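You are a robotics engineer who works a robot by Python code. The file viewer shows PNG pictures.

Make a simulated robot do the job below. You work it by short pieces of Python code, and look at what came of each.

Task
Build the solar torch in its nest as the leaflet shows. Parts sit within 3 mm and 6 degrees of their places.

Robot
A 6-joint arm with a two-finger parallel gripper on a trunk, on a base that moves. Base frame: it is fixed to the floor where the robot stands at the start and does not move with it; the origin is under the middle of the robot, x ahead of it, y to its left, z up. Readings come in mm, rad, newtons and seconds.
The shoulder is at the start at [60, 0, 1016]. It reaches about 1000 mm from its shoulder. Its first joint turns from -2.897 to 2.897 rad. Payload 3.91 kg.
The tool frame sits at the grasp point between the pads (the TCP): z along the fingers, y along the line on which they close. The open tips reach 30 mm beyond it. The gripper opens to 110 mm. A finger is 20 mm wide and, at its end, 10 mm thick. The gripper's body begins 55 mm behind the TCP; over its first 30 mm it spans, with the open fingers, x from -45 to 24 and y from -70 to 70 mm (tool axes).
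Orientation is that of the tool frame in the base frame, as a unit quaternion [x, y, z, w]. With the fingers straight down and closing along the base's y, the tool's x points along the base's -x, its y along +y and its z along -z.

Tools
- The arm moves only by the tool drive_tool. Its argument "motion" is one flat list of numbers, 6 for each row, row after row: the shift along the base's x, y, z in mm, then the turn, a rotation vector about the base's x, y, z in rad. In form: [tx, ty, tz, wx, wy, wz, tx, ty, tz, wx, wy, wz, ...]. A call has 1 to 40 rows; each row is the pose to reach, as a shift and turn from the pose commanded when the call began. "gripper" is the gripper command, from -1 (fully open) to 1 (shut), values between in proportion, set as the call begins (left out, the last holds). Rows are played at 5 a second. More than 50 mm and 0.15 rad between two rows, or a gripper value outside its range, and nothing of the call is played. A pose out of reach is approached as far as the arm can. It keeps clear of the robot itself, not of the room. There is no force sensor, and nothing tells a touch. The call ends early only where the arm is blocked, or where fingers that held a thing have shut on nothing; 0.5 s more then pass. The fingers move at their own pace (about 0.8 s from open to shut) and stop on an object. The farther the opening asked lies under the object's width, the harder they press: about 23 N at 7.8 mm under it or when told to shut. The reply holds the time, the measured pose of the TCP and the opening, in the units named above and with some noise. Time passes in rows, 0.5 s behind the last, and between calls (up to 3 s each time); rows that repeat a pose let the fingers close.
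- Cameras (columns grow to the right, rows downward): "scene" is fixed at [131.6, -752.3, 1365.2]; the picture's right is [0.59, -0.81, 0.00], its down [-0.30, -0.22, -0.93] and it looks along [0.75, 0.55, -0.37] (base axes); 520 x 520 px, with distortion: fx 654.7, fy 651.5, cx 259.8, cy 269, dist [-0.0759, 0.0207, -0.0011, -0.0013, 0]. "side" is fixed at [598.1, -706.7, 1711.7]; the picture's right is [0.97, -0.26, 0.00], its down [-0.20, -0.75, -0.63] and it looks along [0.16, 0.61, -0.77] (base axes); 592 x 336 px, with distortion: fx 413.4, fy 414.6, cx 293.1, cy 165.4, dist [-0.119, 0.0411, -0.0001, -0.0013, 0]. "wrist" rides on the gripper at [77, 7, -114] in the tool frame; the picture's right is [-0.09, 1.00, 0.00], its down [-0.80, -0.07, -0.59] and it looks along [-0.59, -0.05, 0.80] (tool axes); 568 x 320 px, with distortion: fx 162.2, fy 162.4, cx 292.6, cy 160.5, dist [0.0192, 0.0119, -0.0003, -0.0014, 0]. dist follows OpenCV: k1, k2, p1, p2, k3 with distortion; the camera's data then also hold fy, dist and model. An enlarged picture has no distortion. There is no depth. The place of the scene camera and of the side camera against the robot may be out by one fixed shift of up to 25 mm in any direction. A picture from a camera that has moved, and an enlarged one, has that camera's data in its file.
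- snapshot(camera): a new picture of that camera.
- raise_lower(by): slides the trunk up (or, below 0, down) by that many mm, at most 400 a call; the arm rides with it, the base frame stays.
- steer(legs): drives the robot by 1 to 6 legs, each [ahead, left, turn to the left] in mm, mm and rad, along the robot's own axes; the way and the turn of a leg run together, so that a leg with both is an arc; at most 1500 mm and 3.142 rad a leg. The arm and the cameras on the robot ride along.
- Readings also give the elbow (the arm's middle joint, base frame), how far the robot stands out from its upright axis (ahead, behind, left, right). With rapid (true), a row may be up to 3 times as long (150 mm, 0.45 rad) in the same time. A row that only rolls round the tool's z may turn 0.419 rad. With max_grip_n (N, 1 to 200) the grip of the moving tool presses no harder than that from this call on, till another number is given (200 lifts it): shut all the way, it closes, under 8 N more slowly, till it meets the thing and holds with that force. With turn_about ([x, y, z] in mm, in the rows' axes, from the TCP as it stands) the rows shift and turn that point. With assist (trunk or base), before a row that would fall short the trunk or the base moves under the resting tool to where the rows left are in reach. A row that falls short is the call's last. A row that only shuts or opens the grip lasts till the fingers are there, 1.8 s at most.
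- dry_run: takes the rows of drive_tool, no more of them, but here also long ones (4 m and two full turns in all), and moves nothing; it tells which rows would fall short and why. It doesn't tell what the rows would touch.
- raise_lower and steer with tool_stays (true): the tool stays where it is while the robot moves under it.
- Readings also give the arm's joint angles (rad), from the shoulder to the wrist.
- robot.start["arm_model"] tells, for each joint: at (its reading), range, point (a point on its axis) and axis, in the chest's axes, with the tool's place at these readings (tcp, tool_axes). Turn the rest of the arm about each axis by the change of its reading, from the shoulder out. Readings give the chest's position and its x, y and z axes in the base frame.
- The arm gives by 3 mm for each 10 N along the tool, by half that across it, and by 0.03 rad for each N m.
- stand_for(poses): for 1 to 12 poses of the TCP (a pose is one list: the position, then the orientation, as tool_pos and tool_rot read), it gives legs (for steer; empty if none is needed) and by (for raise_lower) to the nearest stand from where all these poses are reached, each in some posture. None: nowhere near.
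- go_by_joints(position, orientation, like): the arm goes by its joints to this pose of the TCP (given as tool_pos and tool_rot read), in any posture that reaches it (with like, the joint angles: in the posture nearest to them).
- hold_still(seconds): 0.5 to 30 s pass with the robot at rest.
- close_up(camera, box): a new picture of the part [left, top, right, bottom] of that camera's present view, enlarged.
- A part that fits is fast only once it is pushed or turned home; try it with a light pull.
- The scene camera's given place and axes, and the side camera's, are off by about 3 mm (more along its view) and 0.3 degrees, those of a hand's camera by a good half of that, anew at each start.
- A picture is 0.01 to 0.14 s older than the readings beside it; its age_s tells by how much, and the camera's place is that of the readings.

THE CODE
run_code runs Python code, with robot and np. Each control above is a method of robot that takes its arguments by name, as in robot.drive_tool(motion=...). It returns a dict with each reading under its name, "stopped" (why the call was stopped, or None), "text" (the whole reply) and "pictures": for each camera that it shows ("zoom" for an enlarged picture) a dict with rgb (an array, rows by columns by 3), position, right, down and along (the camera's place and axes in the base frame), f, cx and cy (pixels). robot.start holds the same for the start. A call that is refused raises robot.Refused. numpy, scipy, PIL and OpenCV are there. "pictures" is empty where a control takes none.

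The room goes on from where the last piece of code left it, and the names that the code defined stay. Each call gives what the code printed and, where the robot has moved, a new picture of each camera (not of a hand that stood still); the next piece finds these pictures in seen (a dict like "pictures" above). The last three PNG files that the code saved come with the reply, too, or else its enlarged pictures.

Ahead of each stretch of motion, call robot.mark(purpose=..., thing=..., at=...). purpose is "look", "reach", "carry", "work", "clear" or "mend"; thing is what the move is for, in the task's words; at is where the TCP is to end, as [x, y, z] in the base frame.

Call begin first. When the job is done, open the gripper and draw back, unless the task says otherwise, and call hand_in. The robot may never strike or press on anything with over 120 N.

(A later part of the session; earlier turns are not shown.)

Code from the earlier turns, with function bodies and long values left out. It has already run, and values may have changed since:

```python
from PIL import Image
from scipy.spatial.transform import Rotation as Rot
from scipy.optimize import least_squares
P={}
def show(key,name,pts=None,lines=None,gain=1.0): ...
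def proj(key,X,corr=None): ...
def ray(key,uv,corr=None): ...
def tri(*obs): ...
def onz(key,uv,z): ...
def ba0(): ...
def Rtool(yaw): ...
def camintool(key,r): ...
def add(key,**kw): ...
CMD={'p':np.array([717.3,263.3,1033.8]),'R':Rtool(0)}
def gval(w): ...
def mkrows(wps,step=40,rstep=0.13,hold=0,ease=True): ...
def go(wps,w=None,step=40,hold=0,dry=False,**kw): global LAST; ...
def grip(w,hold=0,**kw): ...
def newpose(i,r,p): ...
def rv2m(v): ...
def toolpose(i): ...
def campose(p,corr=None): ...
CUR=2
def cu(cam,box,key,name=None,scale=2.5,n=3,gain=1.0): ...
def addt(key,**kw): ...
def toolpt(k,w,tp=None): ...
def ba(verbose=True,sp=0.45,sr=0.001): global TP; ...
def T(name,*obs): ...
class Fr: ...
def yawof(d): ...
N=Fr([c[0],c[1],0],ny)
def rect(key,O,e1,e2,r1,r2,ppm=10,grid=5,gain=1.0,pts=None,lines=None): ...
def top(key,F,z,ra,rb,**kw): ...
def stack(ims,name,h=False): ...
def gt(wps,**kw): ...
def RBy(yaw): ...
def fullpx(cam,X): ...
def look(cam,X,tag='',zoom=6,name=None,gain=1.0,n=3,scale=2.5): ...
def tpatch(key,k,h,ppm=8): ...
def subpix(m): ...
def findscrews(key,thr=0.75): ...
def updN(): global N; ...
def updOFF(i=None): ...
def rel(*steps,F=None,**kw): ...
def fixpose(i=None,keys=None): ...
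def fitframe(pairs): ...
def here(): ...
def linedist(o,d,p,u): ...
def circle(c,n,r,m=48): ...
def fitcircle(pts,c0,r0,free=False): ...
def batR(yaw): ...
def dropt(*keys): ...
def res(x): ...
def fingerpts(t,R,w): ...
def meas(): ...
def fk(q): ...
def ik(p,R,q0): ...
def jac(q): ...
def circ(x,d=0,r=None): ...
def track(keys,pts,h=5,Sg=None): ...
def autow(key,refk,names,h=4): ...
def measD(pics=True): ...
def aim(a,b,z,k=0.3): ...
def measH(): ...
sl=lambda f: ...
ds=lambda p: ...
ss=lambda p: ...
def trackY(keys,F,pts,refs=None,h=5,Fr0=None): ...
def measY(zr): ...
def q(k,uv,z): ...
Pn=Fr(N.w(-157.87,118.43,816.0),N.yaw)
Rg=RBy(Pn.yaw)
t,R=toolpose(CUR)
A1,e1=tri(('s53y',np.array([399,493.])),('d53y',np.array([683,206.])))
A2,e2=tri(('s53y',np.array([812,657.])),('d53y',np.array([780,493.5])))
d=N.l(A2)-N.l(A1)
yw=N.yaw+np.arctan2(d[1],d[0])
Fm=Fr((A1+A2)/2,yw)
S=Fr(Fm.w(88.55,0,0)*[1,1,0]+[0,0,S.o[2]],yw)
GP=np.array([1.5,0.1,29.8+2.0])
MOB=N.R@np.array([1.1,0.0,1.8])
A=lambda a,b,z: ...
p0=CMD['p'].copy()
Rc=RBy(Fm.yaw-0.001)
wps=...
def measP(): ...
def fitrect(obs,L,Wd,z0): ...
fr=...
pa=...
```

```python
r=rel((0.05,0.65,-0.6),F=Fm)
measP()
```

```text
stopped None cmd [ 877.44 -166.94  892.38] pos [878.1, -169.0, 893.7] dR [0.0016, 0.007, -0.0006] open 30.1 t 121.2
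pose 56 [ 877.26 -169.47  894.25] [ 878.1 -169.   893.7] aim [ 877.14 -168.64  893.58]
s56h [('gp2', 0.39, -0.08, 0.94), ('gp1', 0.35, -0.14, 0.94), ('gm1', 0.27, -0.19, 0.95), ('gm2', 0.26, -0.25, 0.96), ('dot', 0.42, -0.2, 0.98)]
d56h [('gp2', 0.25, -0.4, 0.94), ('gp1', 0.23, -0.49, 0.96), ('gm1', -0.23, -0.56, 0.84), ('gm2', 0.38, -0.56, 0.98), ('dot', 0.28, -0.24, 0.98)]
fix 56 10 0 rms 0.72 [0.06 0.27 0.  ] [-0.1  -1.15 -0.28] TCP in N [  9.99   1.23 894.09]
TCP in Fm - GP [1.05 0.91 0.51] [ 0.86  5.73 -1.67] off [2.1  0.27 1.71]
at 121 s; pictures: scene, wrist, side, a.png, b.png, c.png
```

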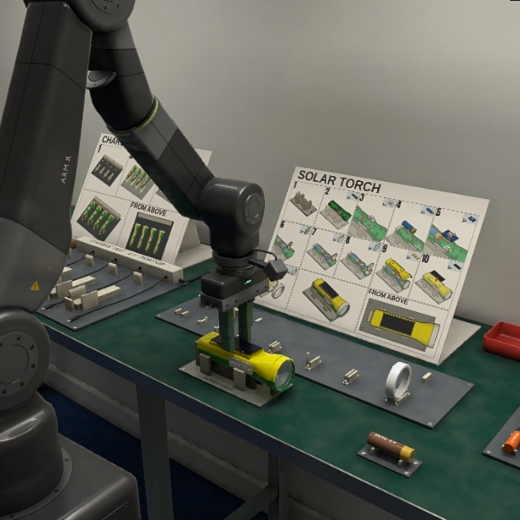

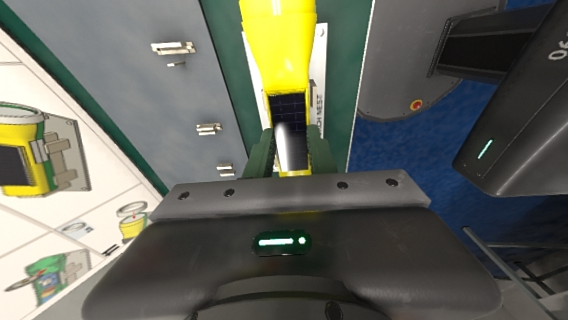

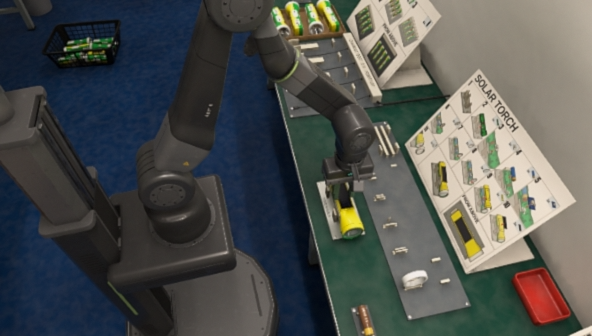

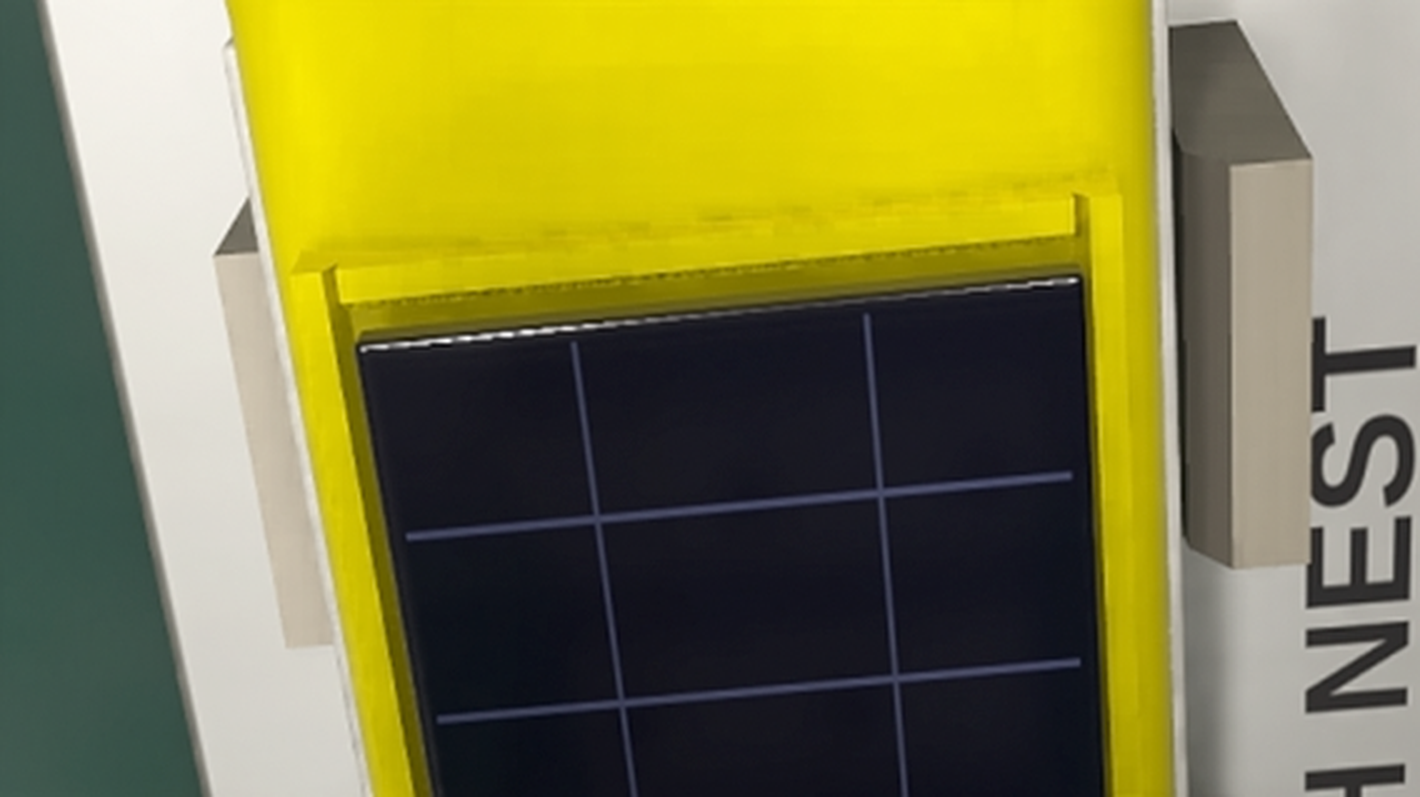

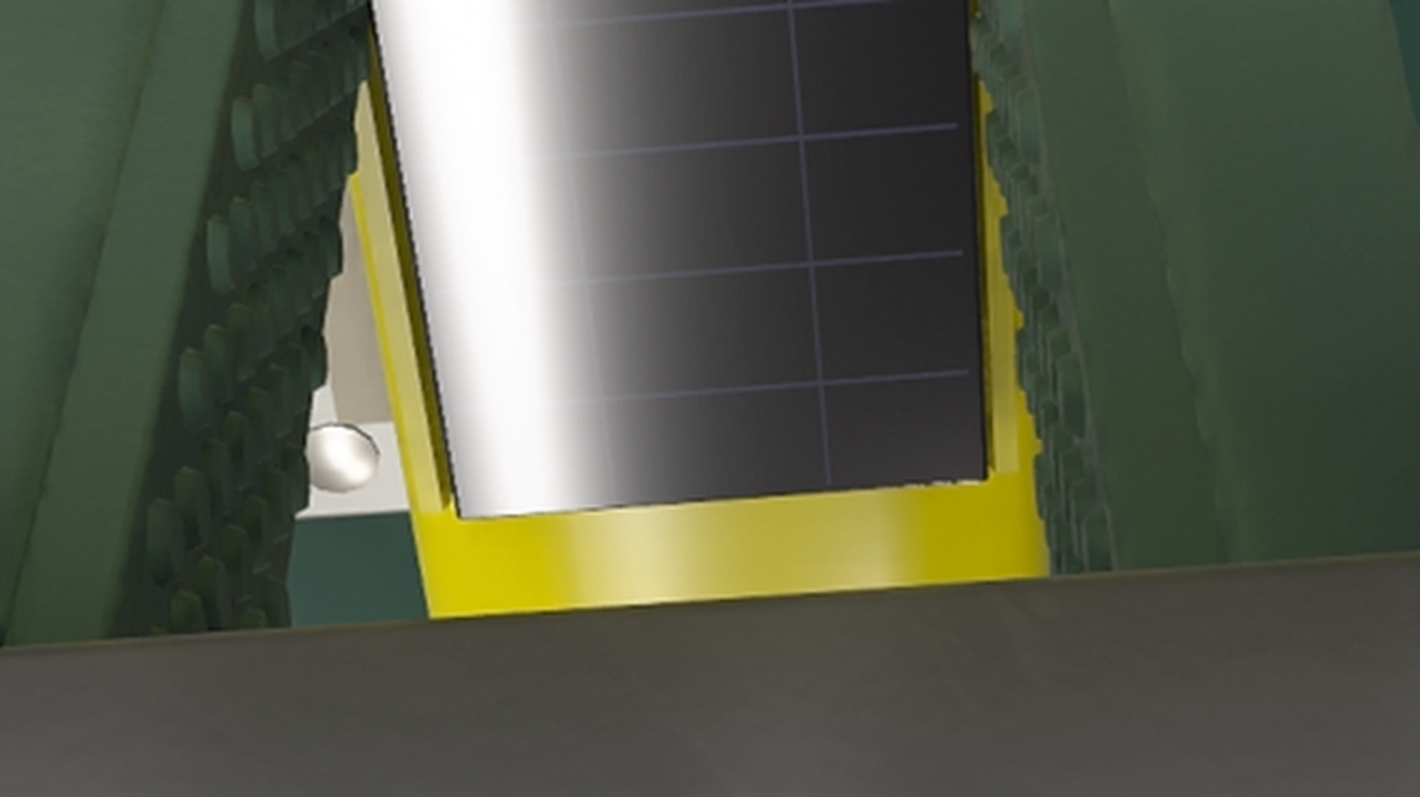

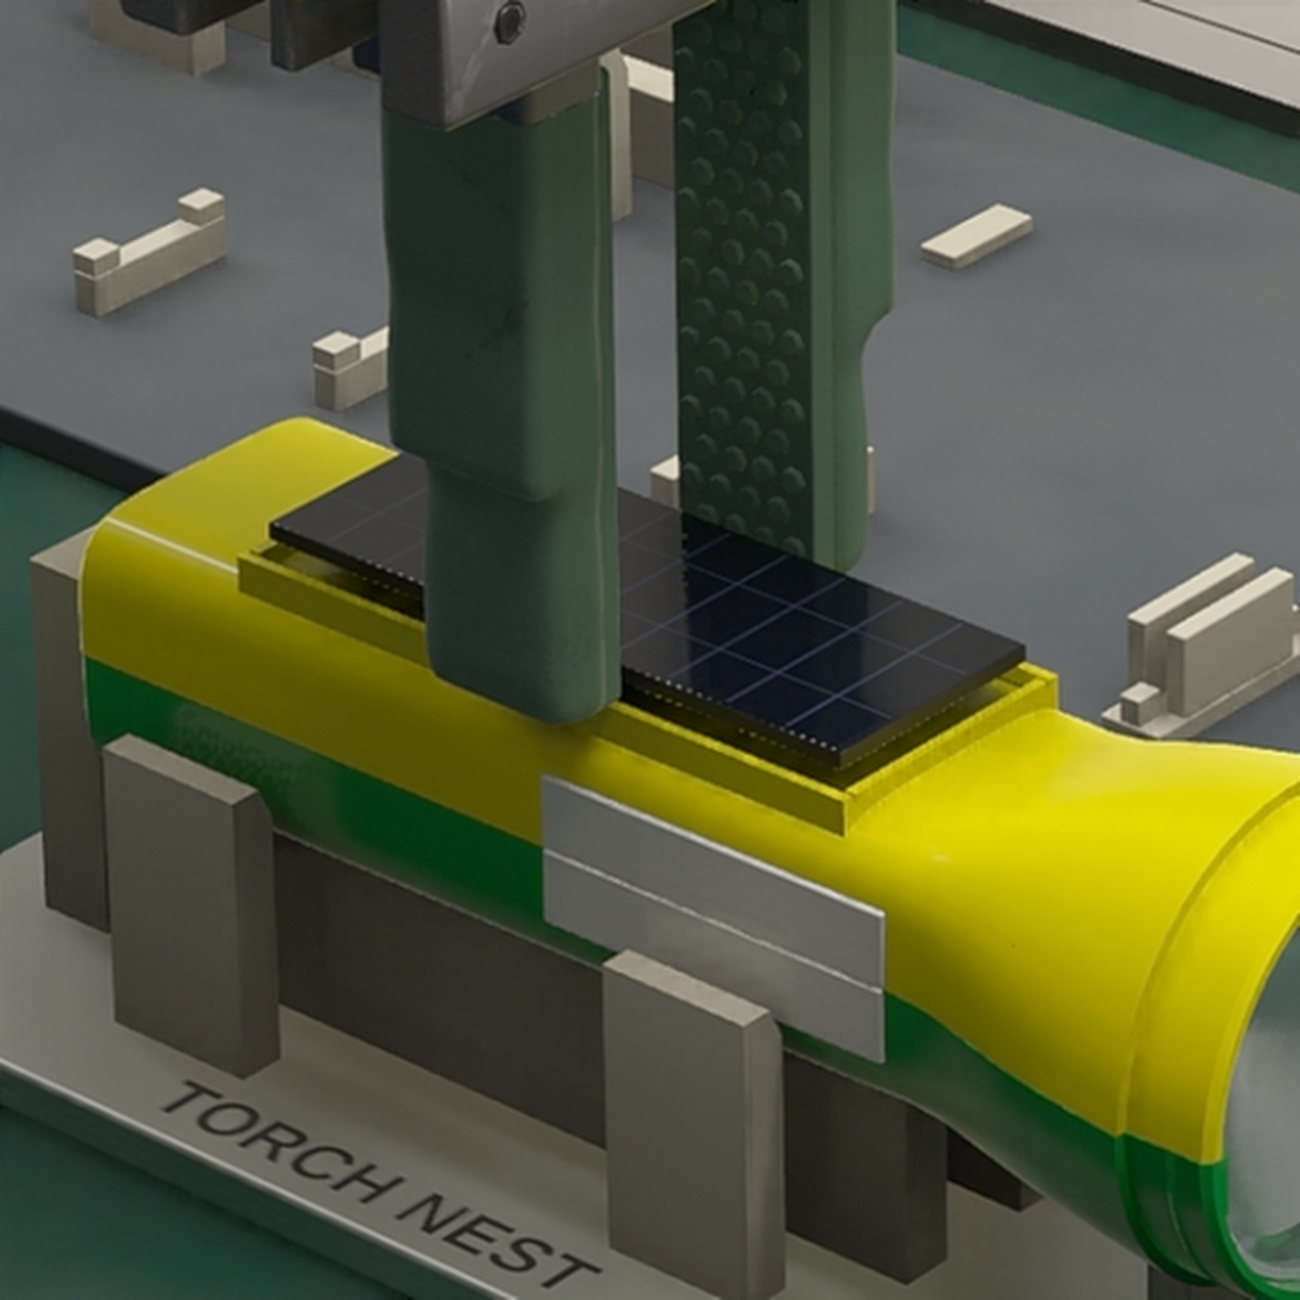

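```python
r=grip(35.5)
measP()
```

```text
stopped None cmd [ 877.44 -166.94  892.38] pos [877.8, -168.7, 893.4] dR [-0.0086, -0.0026, -0.0035] open 35.5 t 122.0
pose 57 [ 876.38 -168.41  894.33] [ 877.8 -168.7  893.4] aim [ 877.14 -168.64  893.58]
s57h [('gp2', -0.81, 0.47, 0.92), ('gp1', -0.86, 0.46, 0.95), ('gm1', -0.91, 0.44, 0.95), ('gm2', -0.96, 0.42, 0.96), ('dot', -0.83, 0.39, 0.98)]
d57h [('gp2', -0.6, 0.75, 0.95), ('gp1', -0.56, 0.63, 0.96), ('gm1', -0.66, 0.71, 0.97), ('gm2', -0.64, 0.69, 0.98), ('dot', -0.73, 0.94, 0.98)]
fix 57 10 0 rms 0.31 [ 0.45 -0.39 -0.19] [ 0.14 -0.27 -0.11] TCP in N [  9.84   0.9  893.87]
TCP in Fm - GP [0.9  0.58 0.29] [-6.76 -3.06 -2.96] off [ 1.95 -0.06  1.49]
at 122 s; pictures: scene, wrist, side, a.png, b.png, c.png
```

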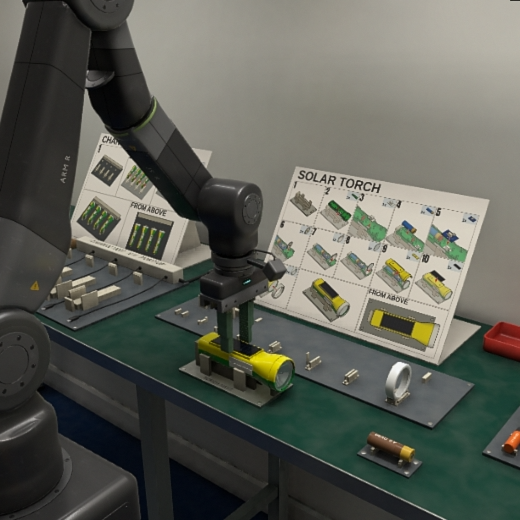

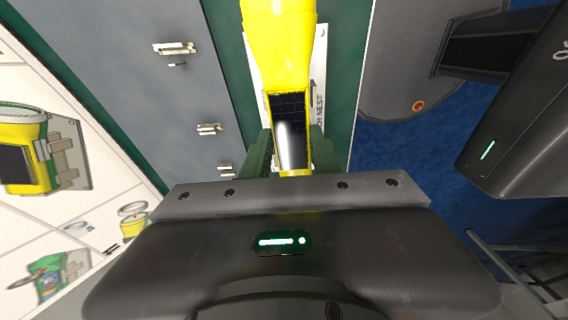

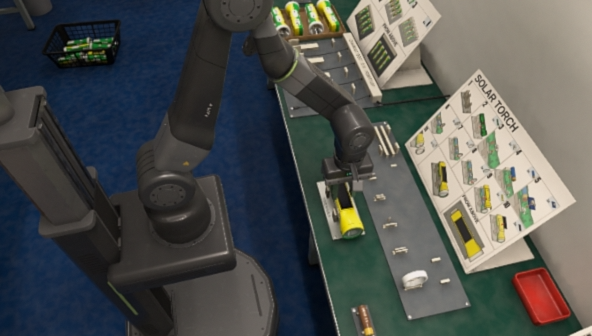

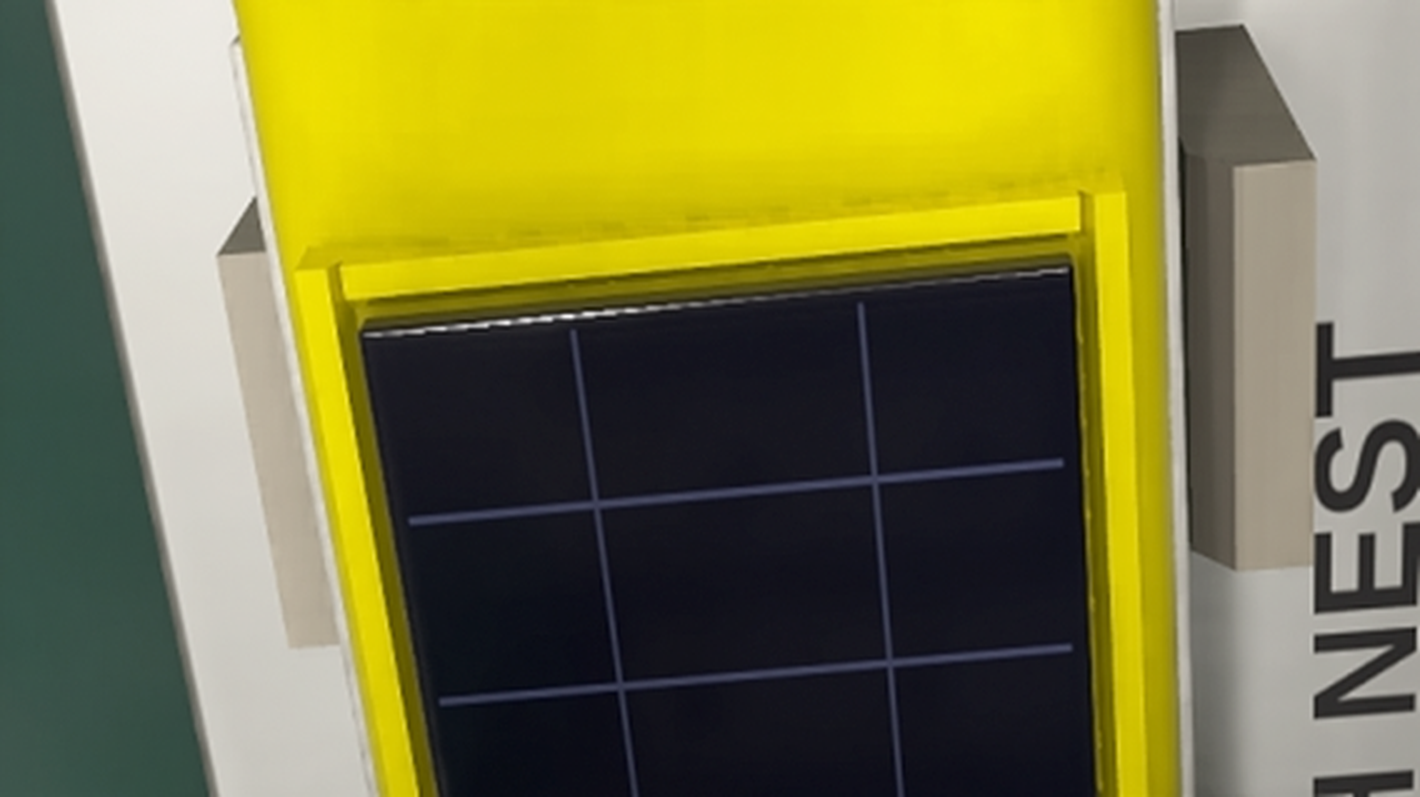

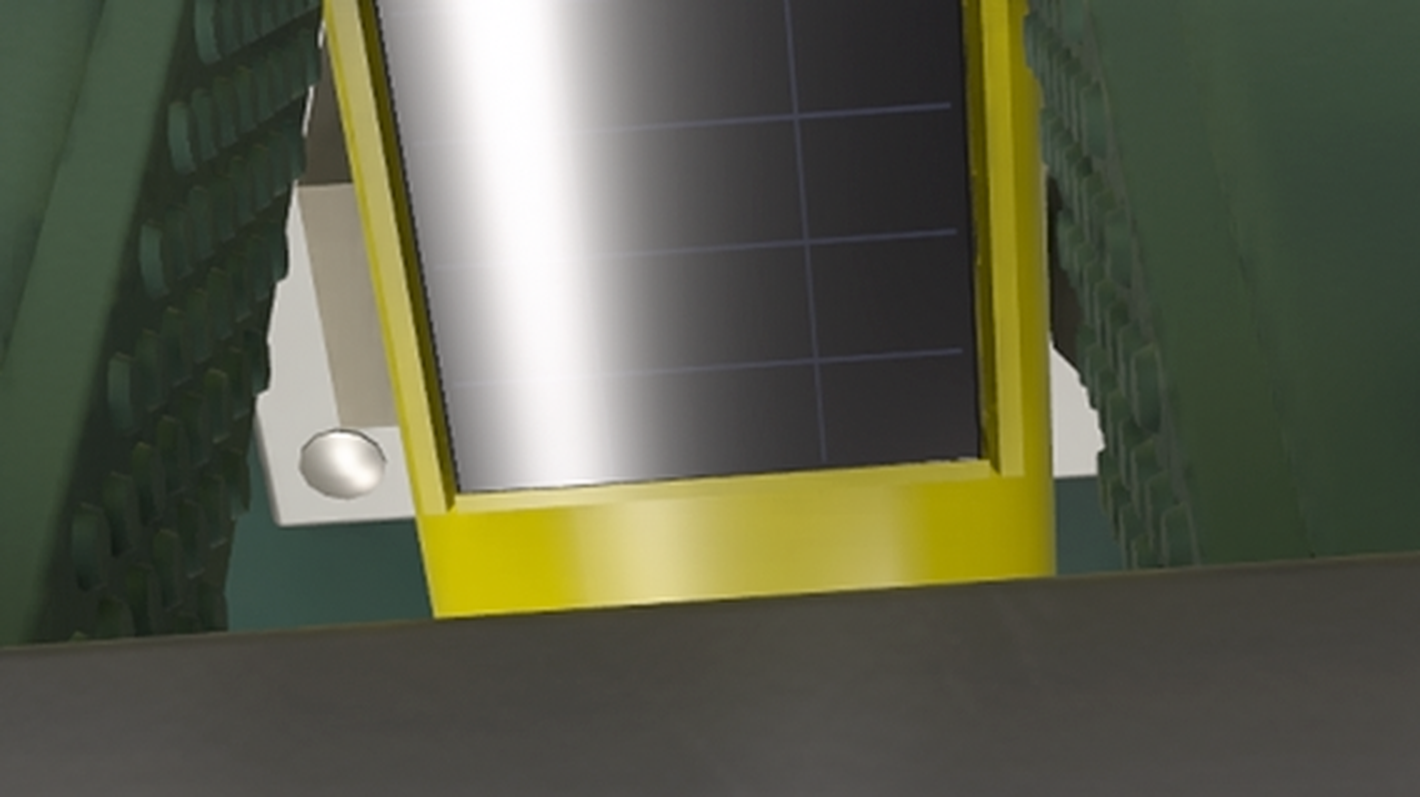

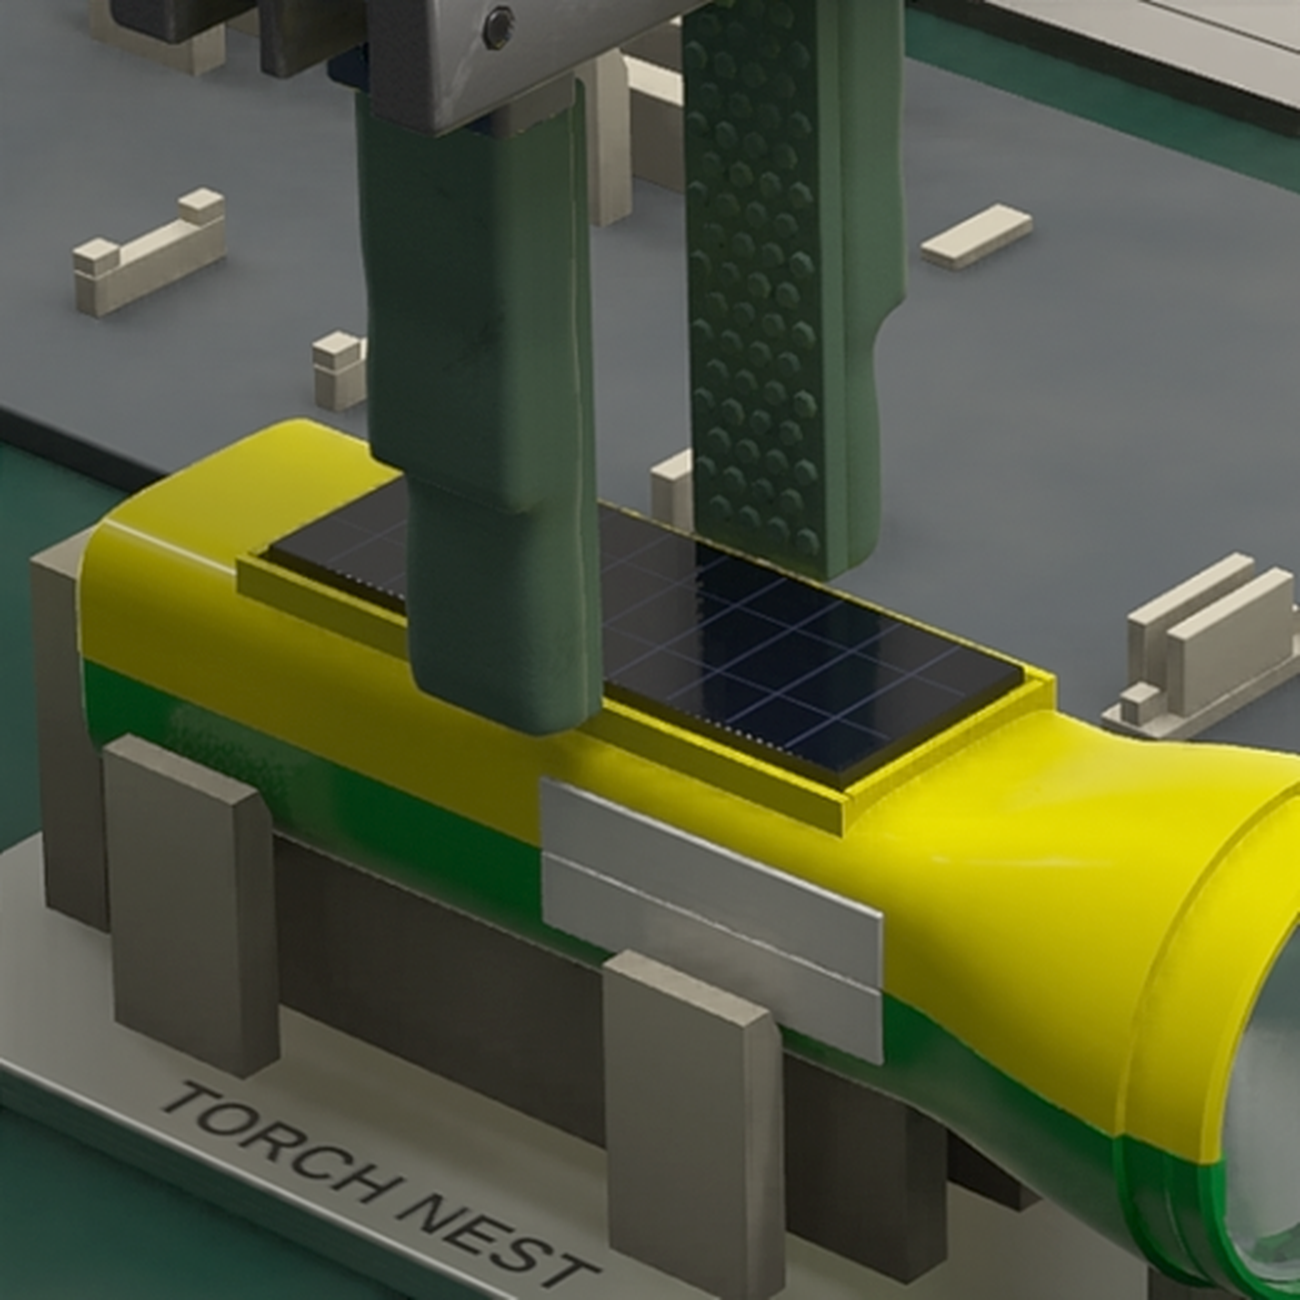

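```python
robot.mark(purpose='work',thing='solar panel',at=Fm.w(0.5,0.8,31.8).tolist())
r=rel((-1.2,0.1,7.5,4),F=Fm)
r=rel((0,0,-3.5,0.8),(0,0,-11.4,2.0),F=Fm,w=0)
measP()
```

```text
stopped None cmd [ 877.61 -165.75  899.88] pos [878.1, -167.2, 901.2] dR [-0.0057, 0.0002, -0.002] open 35.4 t 122.7
stopped None cmd [ 877.61 -165.75  888.48] pos [877.6, -168.8, 895.4] dR [-0.0015, -0.0014, -0.002] open 0.1 t 126.2
pose 58 [ 877.14 -168.7   894.64] [ 877.6 -168.8  895.4] aim [ 877.31 -167.45  889.68]
s58h [('gp2', -0.16, 0.29, 0.95), ('gp1', -0.16, 0.26, 0.95), ('gm1', -0.17, 0.27, 0.97), ('gm2', -0.2, 0.3, 0.95), ('dot', -0.13, 0.22, 0.99)]
d58h [('gp2', -0.46, -0.05, 0.97), ('gp1', -0.25, -0.32, 0.93), ('gm1', -0.46, -0.12, 0.95), ('gm2', -0.22, -0.11, 0.98), ('dot', -0.41, 0.11, 0.98)]
fix 58 10 0 rms 0.44 [ 0.57  0.32 -0.48] [ 0.01 -0.03 -0.17] TCP in N [  9.32   1.46 894.39]
TCP in Fm - GP [0.39 1.15 0.8 ] [-0.78 -2.82 -1.14] off [2.63 0.41 5.9 ]
at 126 s; pictures: scene, wrist, side, a.png, b.png, c.png
```

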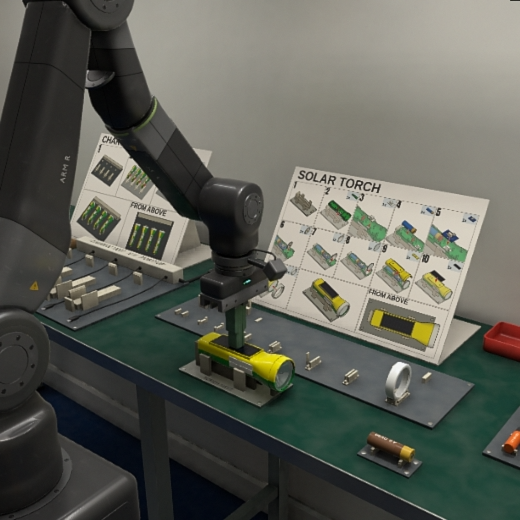

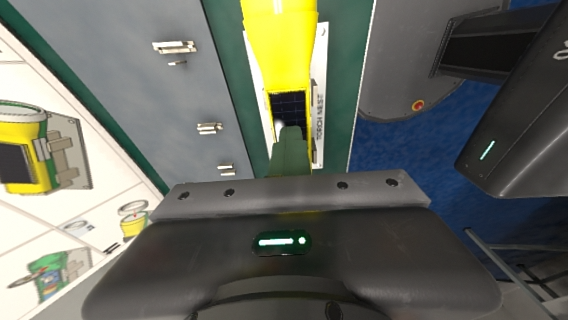

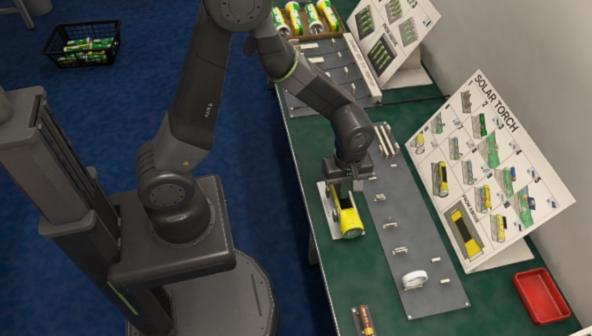

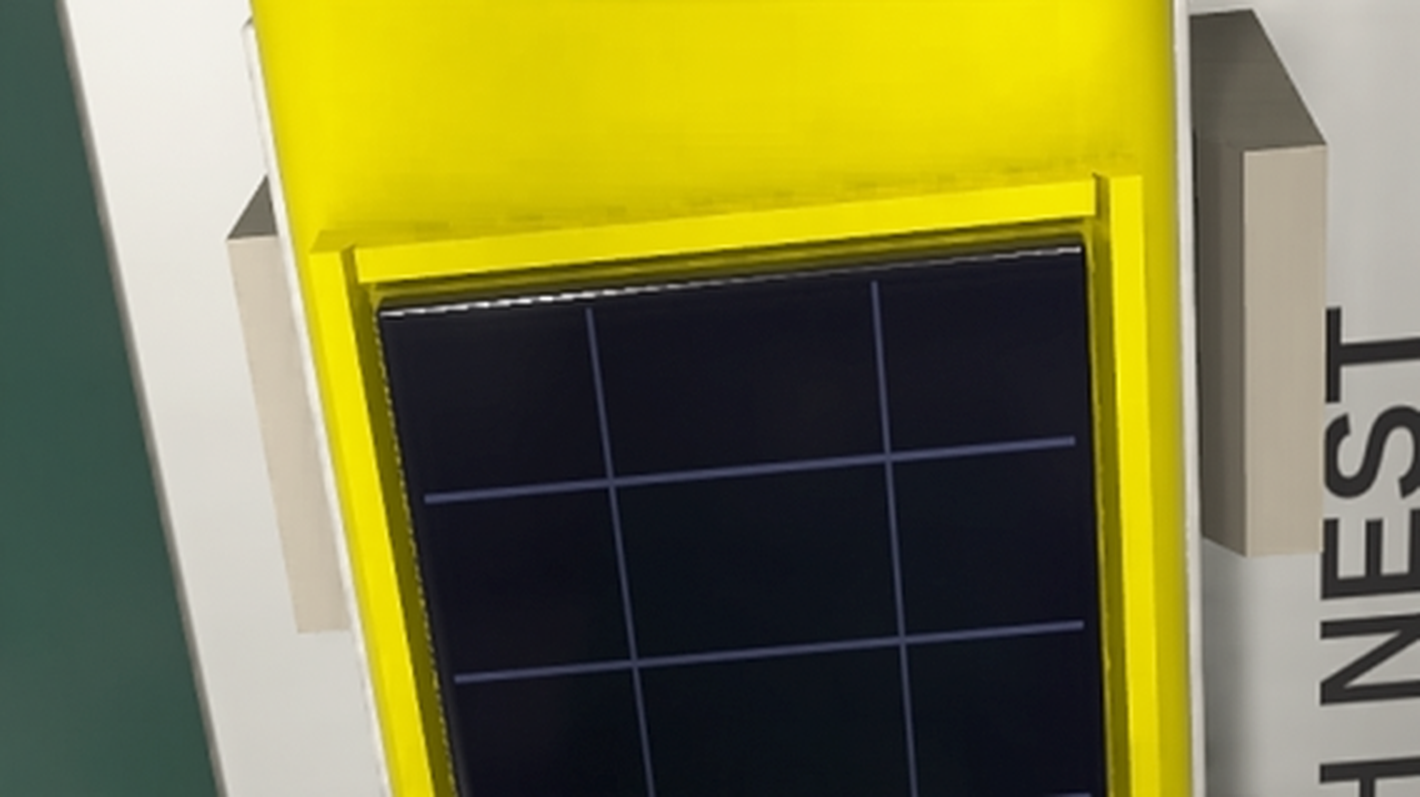

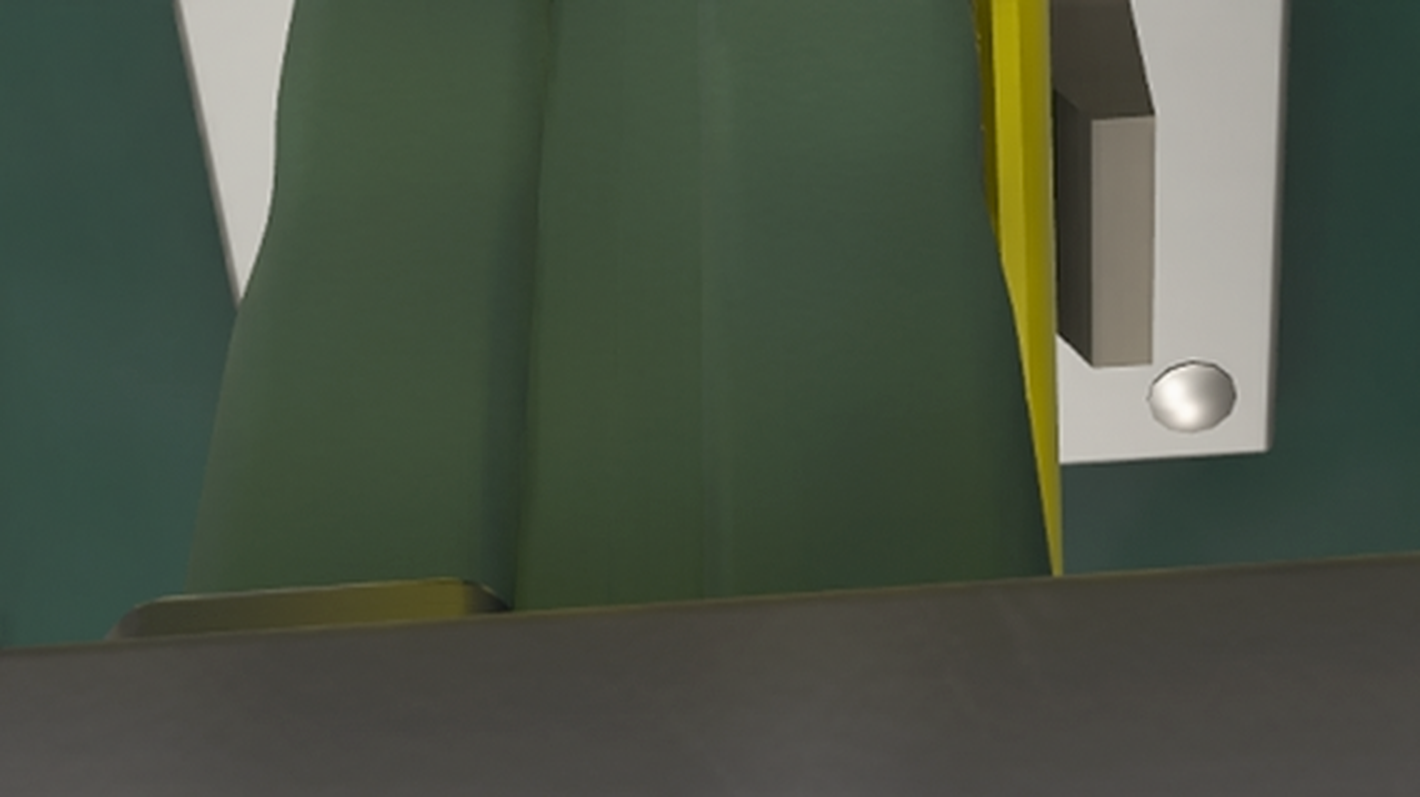

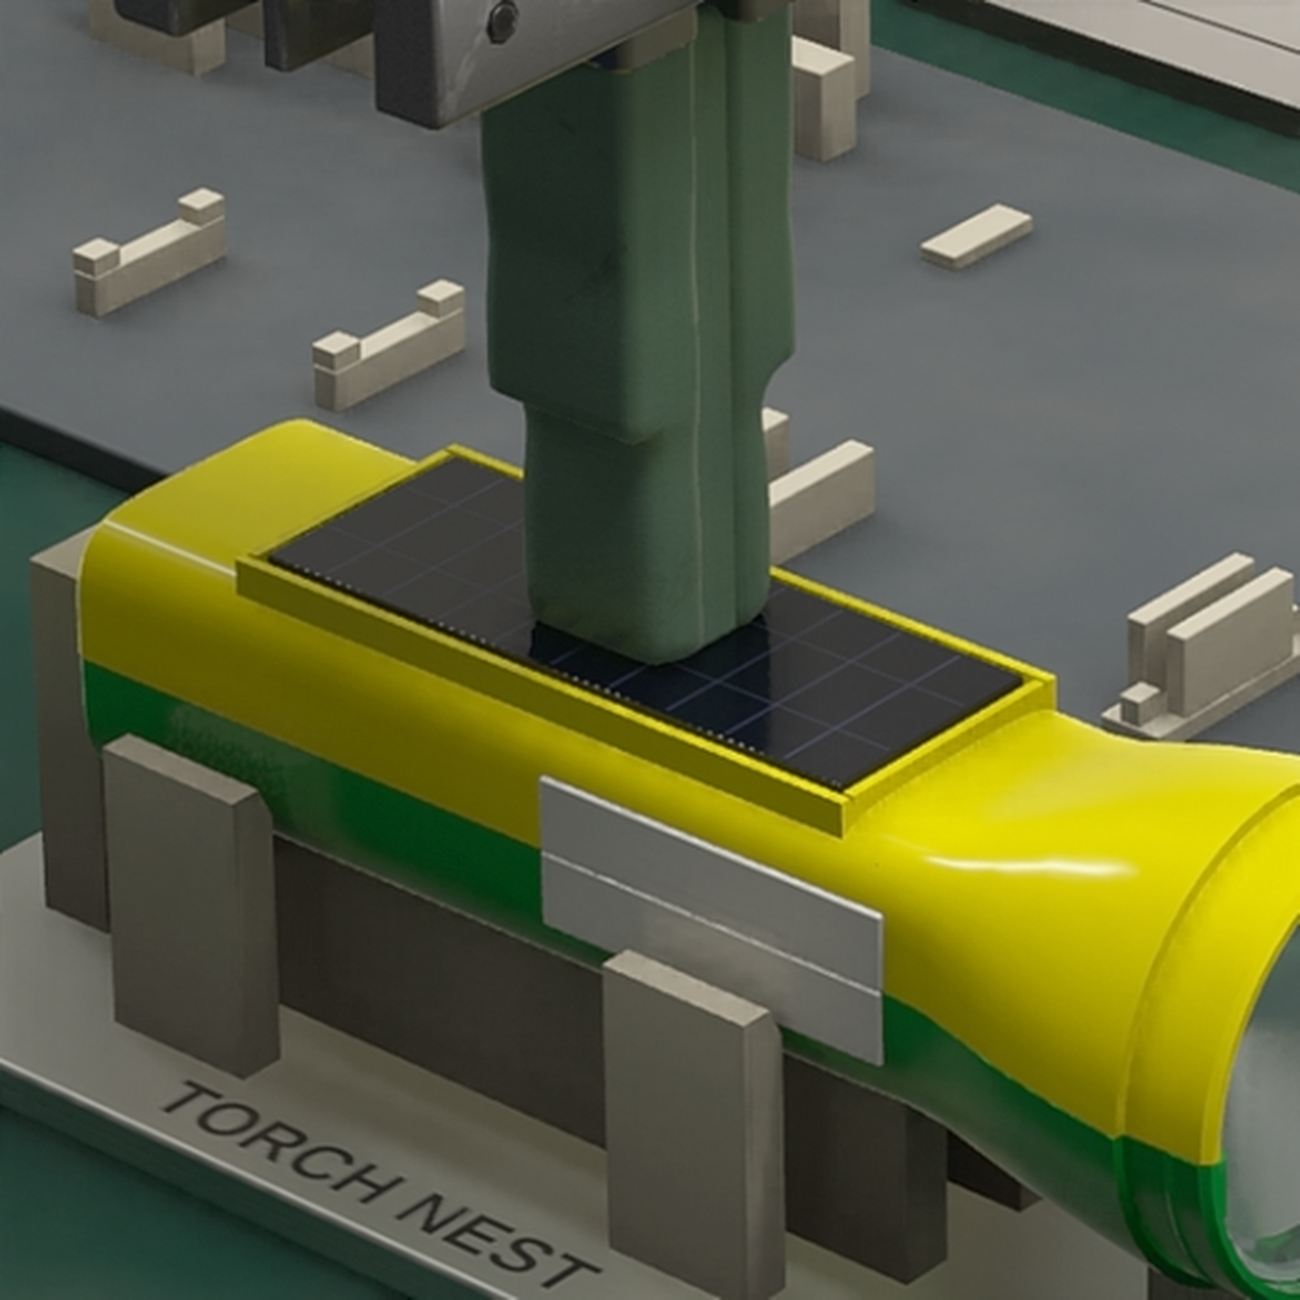

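```python
for nm,o in {'fr nf':[('w58_f',(1142,175)),('s58y',(842,800))],'fr ff':[('w58_f',(308,253)),('s58y',(1057,677))],'p nf':[('w58_f',(1084,246)),('s58y',(839,786))],'p ff':[('w58_f',(378,313)),('s58y',(1024,676))],'57 p nf':[('w57_f',(1073,266)),('s57y',(838,775))],'57 p ff':[('w57_f',(361,332)),('s57y',(1024,666))]}.items():
    X,e=tri(*[(a,np.array(b,float)) for a,b in o]); print(nm,Fm.l(X),e)
ims=[]
for k in ['s56y','s57y','s58y']:
    show(k,'t.png',gain=1.8); ims.append(Image.open('t.png').crop((760,620,1080,850)).resize((960,690),Image.LANCZOS).crop((0,50,960,600)))
stack(ims,'a.png')
Bz=N.w(246.5,109.3,837.3)
look('scene',Bz,'z',name='b.png'); look('side',Bz,'z',name='c.png')
```

```text
fr nf [ 44.64 -17.26   2.59] [0.12, 0.12]
fr ff [44.65 18.66  2.09] [0.09, 0.09]
p nf [ 41.96 -14.67   2.22] [0.07, 0.07]
p ff [42.07 16.07  2.43] [0.02, 0.02]
57 p nf [ 42.14 -14.79   3.61] [0.22, 0.22]
57 p ff [42.34 15.98  3.77] [0.17, 0.17]
at 126 s; pictures: a.png, b.png, c.png
```

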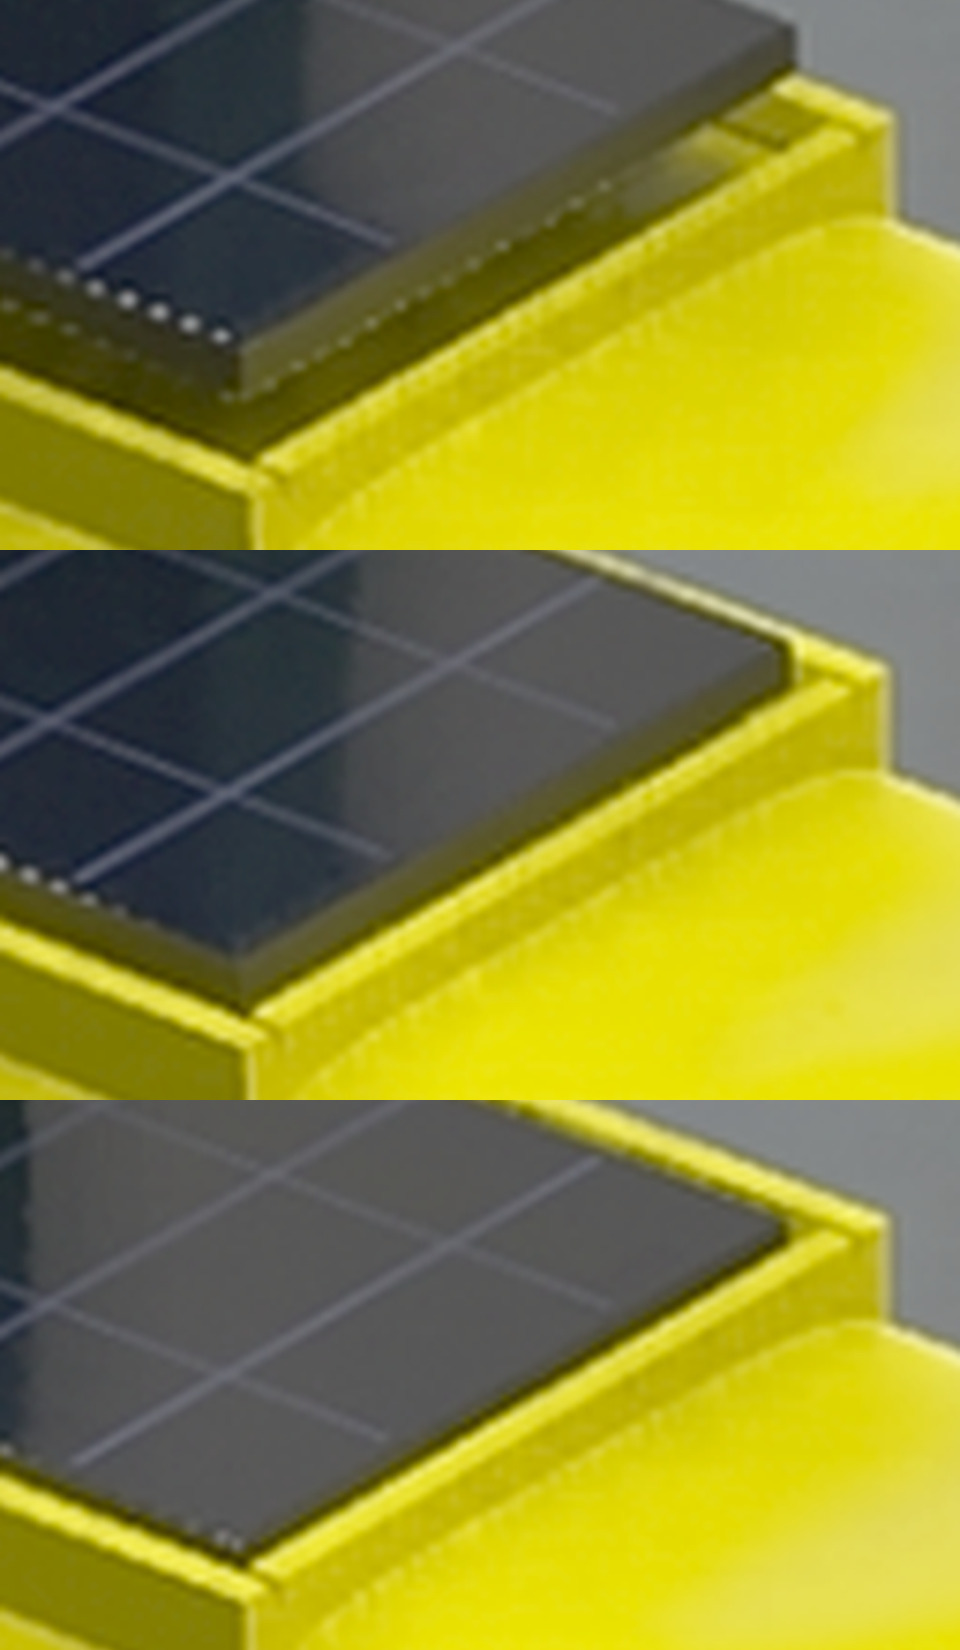

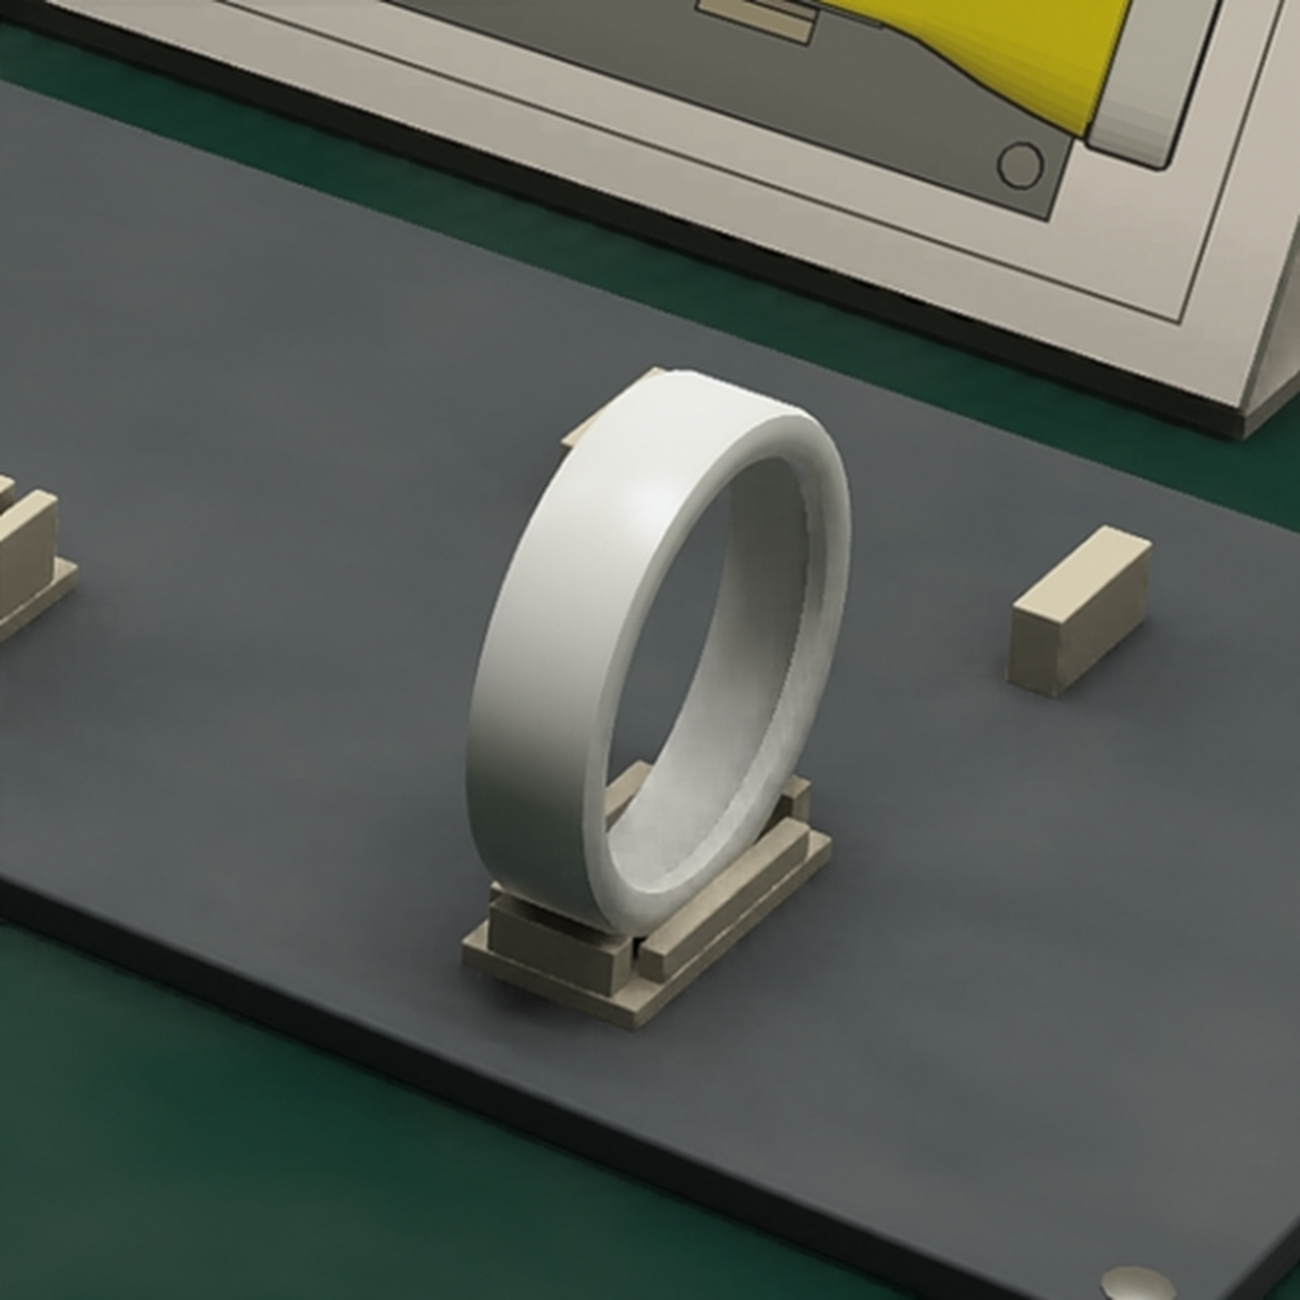

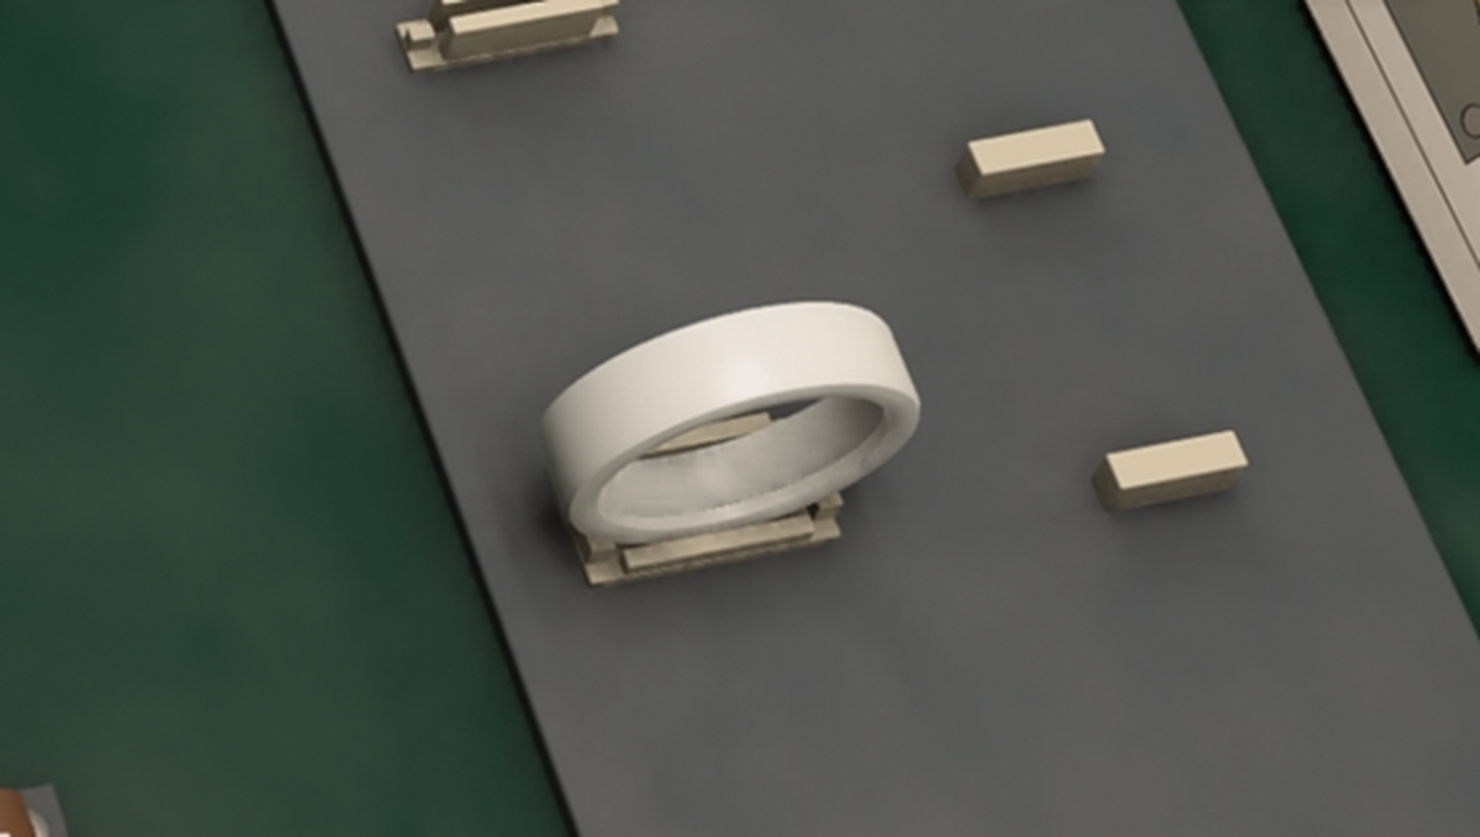

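```python
mk=lambda k,L:[(k,np.array(p,float)) for p in L]
xr=fitcircle(mk('s58z',[(466,770),(490,620),(560,470),(640,382),(690,370),(478,850)])+mk('d58z',[(541,425),(600,371),(700,322),(810,302),(875,312)]),N.w(240,109.3,837.3),28.5,free=True)
xf=fitcircle(mk('s58z',[(585,810),(605,670),(680,500),(790,415),(850,520),(625,932)])+mk('d58z',[(570,515),(640,445),(750,398),(860,385),(919,405)]),N.w(253,109.3,837.3),28.5,free=True)
xi=fitcircle(mk('s58z',[(730,510),(720,610),(685,710),(640,790),(612,828)])+mk('d58z',[(650,457),(720,447),(780,422),(810,405)]),N.w(240,109.3,837.3),27.2,free=False)
n=N.R[:,0]
L=[circle(xr[:3],n,xr[3],90),circle(xf[:3],n,xf[3],90),circle(xr[:3],n,27.2,90)]
show('s58z','a.png',lines=L); show('d58z','b.png',lines=L)
print([k for k in P if k[0]=='w' and P[k]['pose'] in (12,13,14,34,35,40,41)])
```

```text
circle [239.9  109.45 837.28] r 28.79 tilt [-0.15 -0.28] res 3.5
circle [253.66 108.88 837.31] r 28.41 tilt [-0.16  0.82] res 2.9
circle [239.54 111.41 835.69] r 25.99 tilt [ 0.   -0.01] res 4.4
['w12_a', 'w12_b', 'w12_y', 'w12_r', 'w13_a', 'w14_a', 'w34_a', 'w35_a', 'w40_a', 'w41_a']
at 126 s; pictures: a.png, b.png
```

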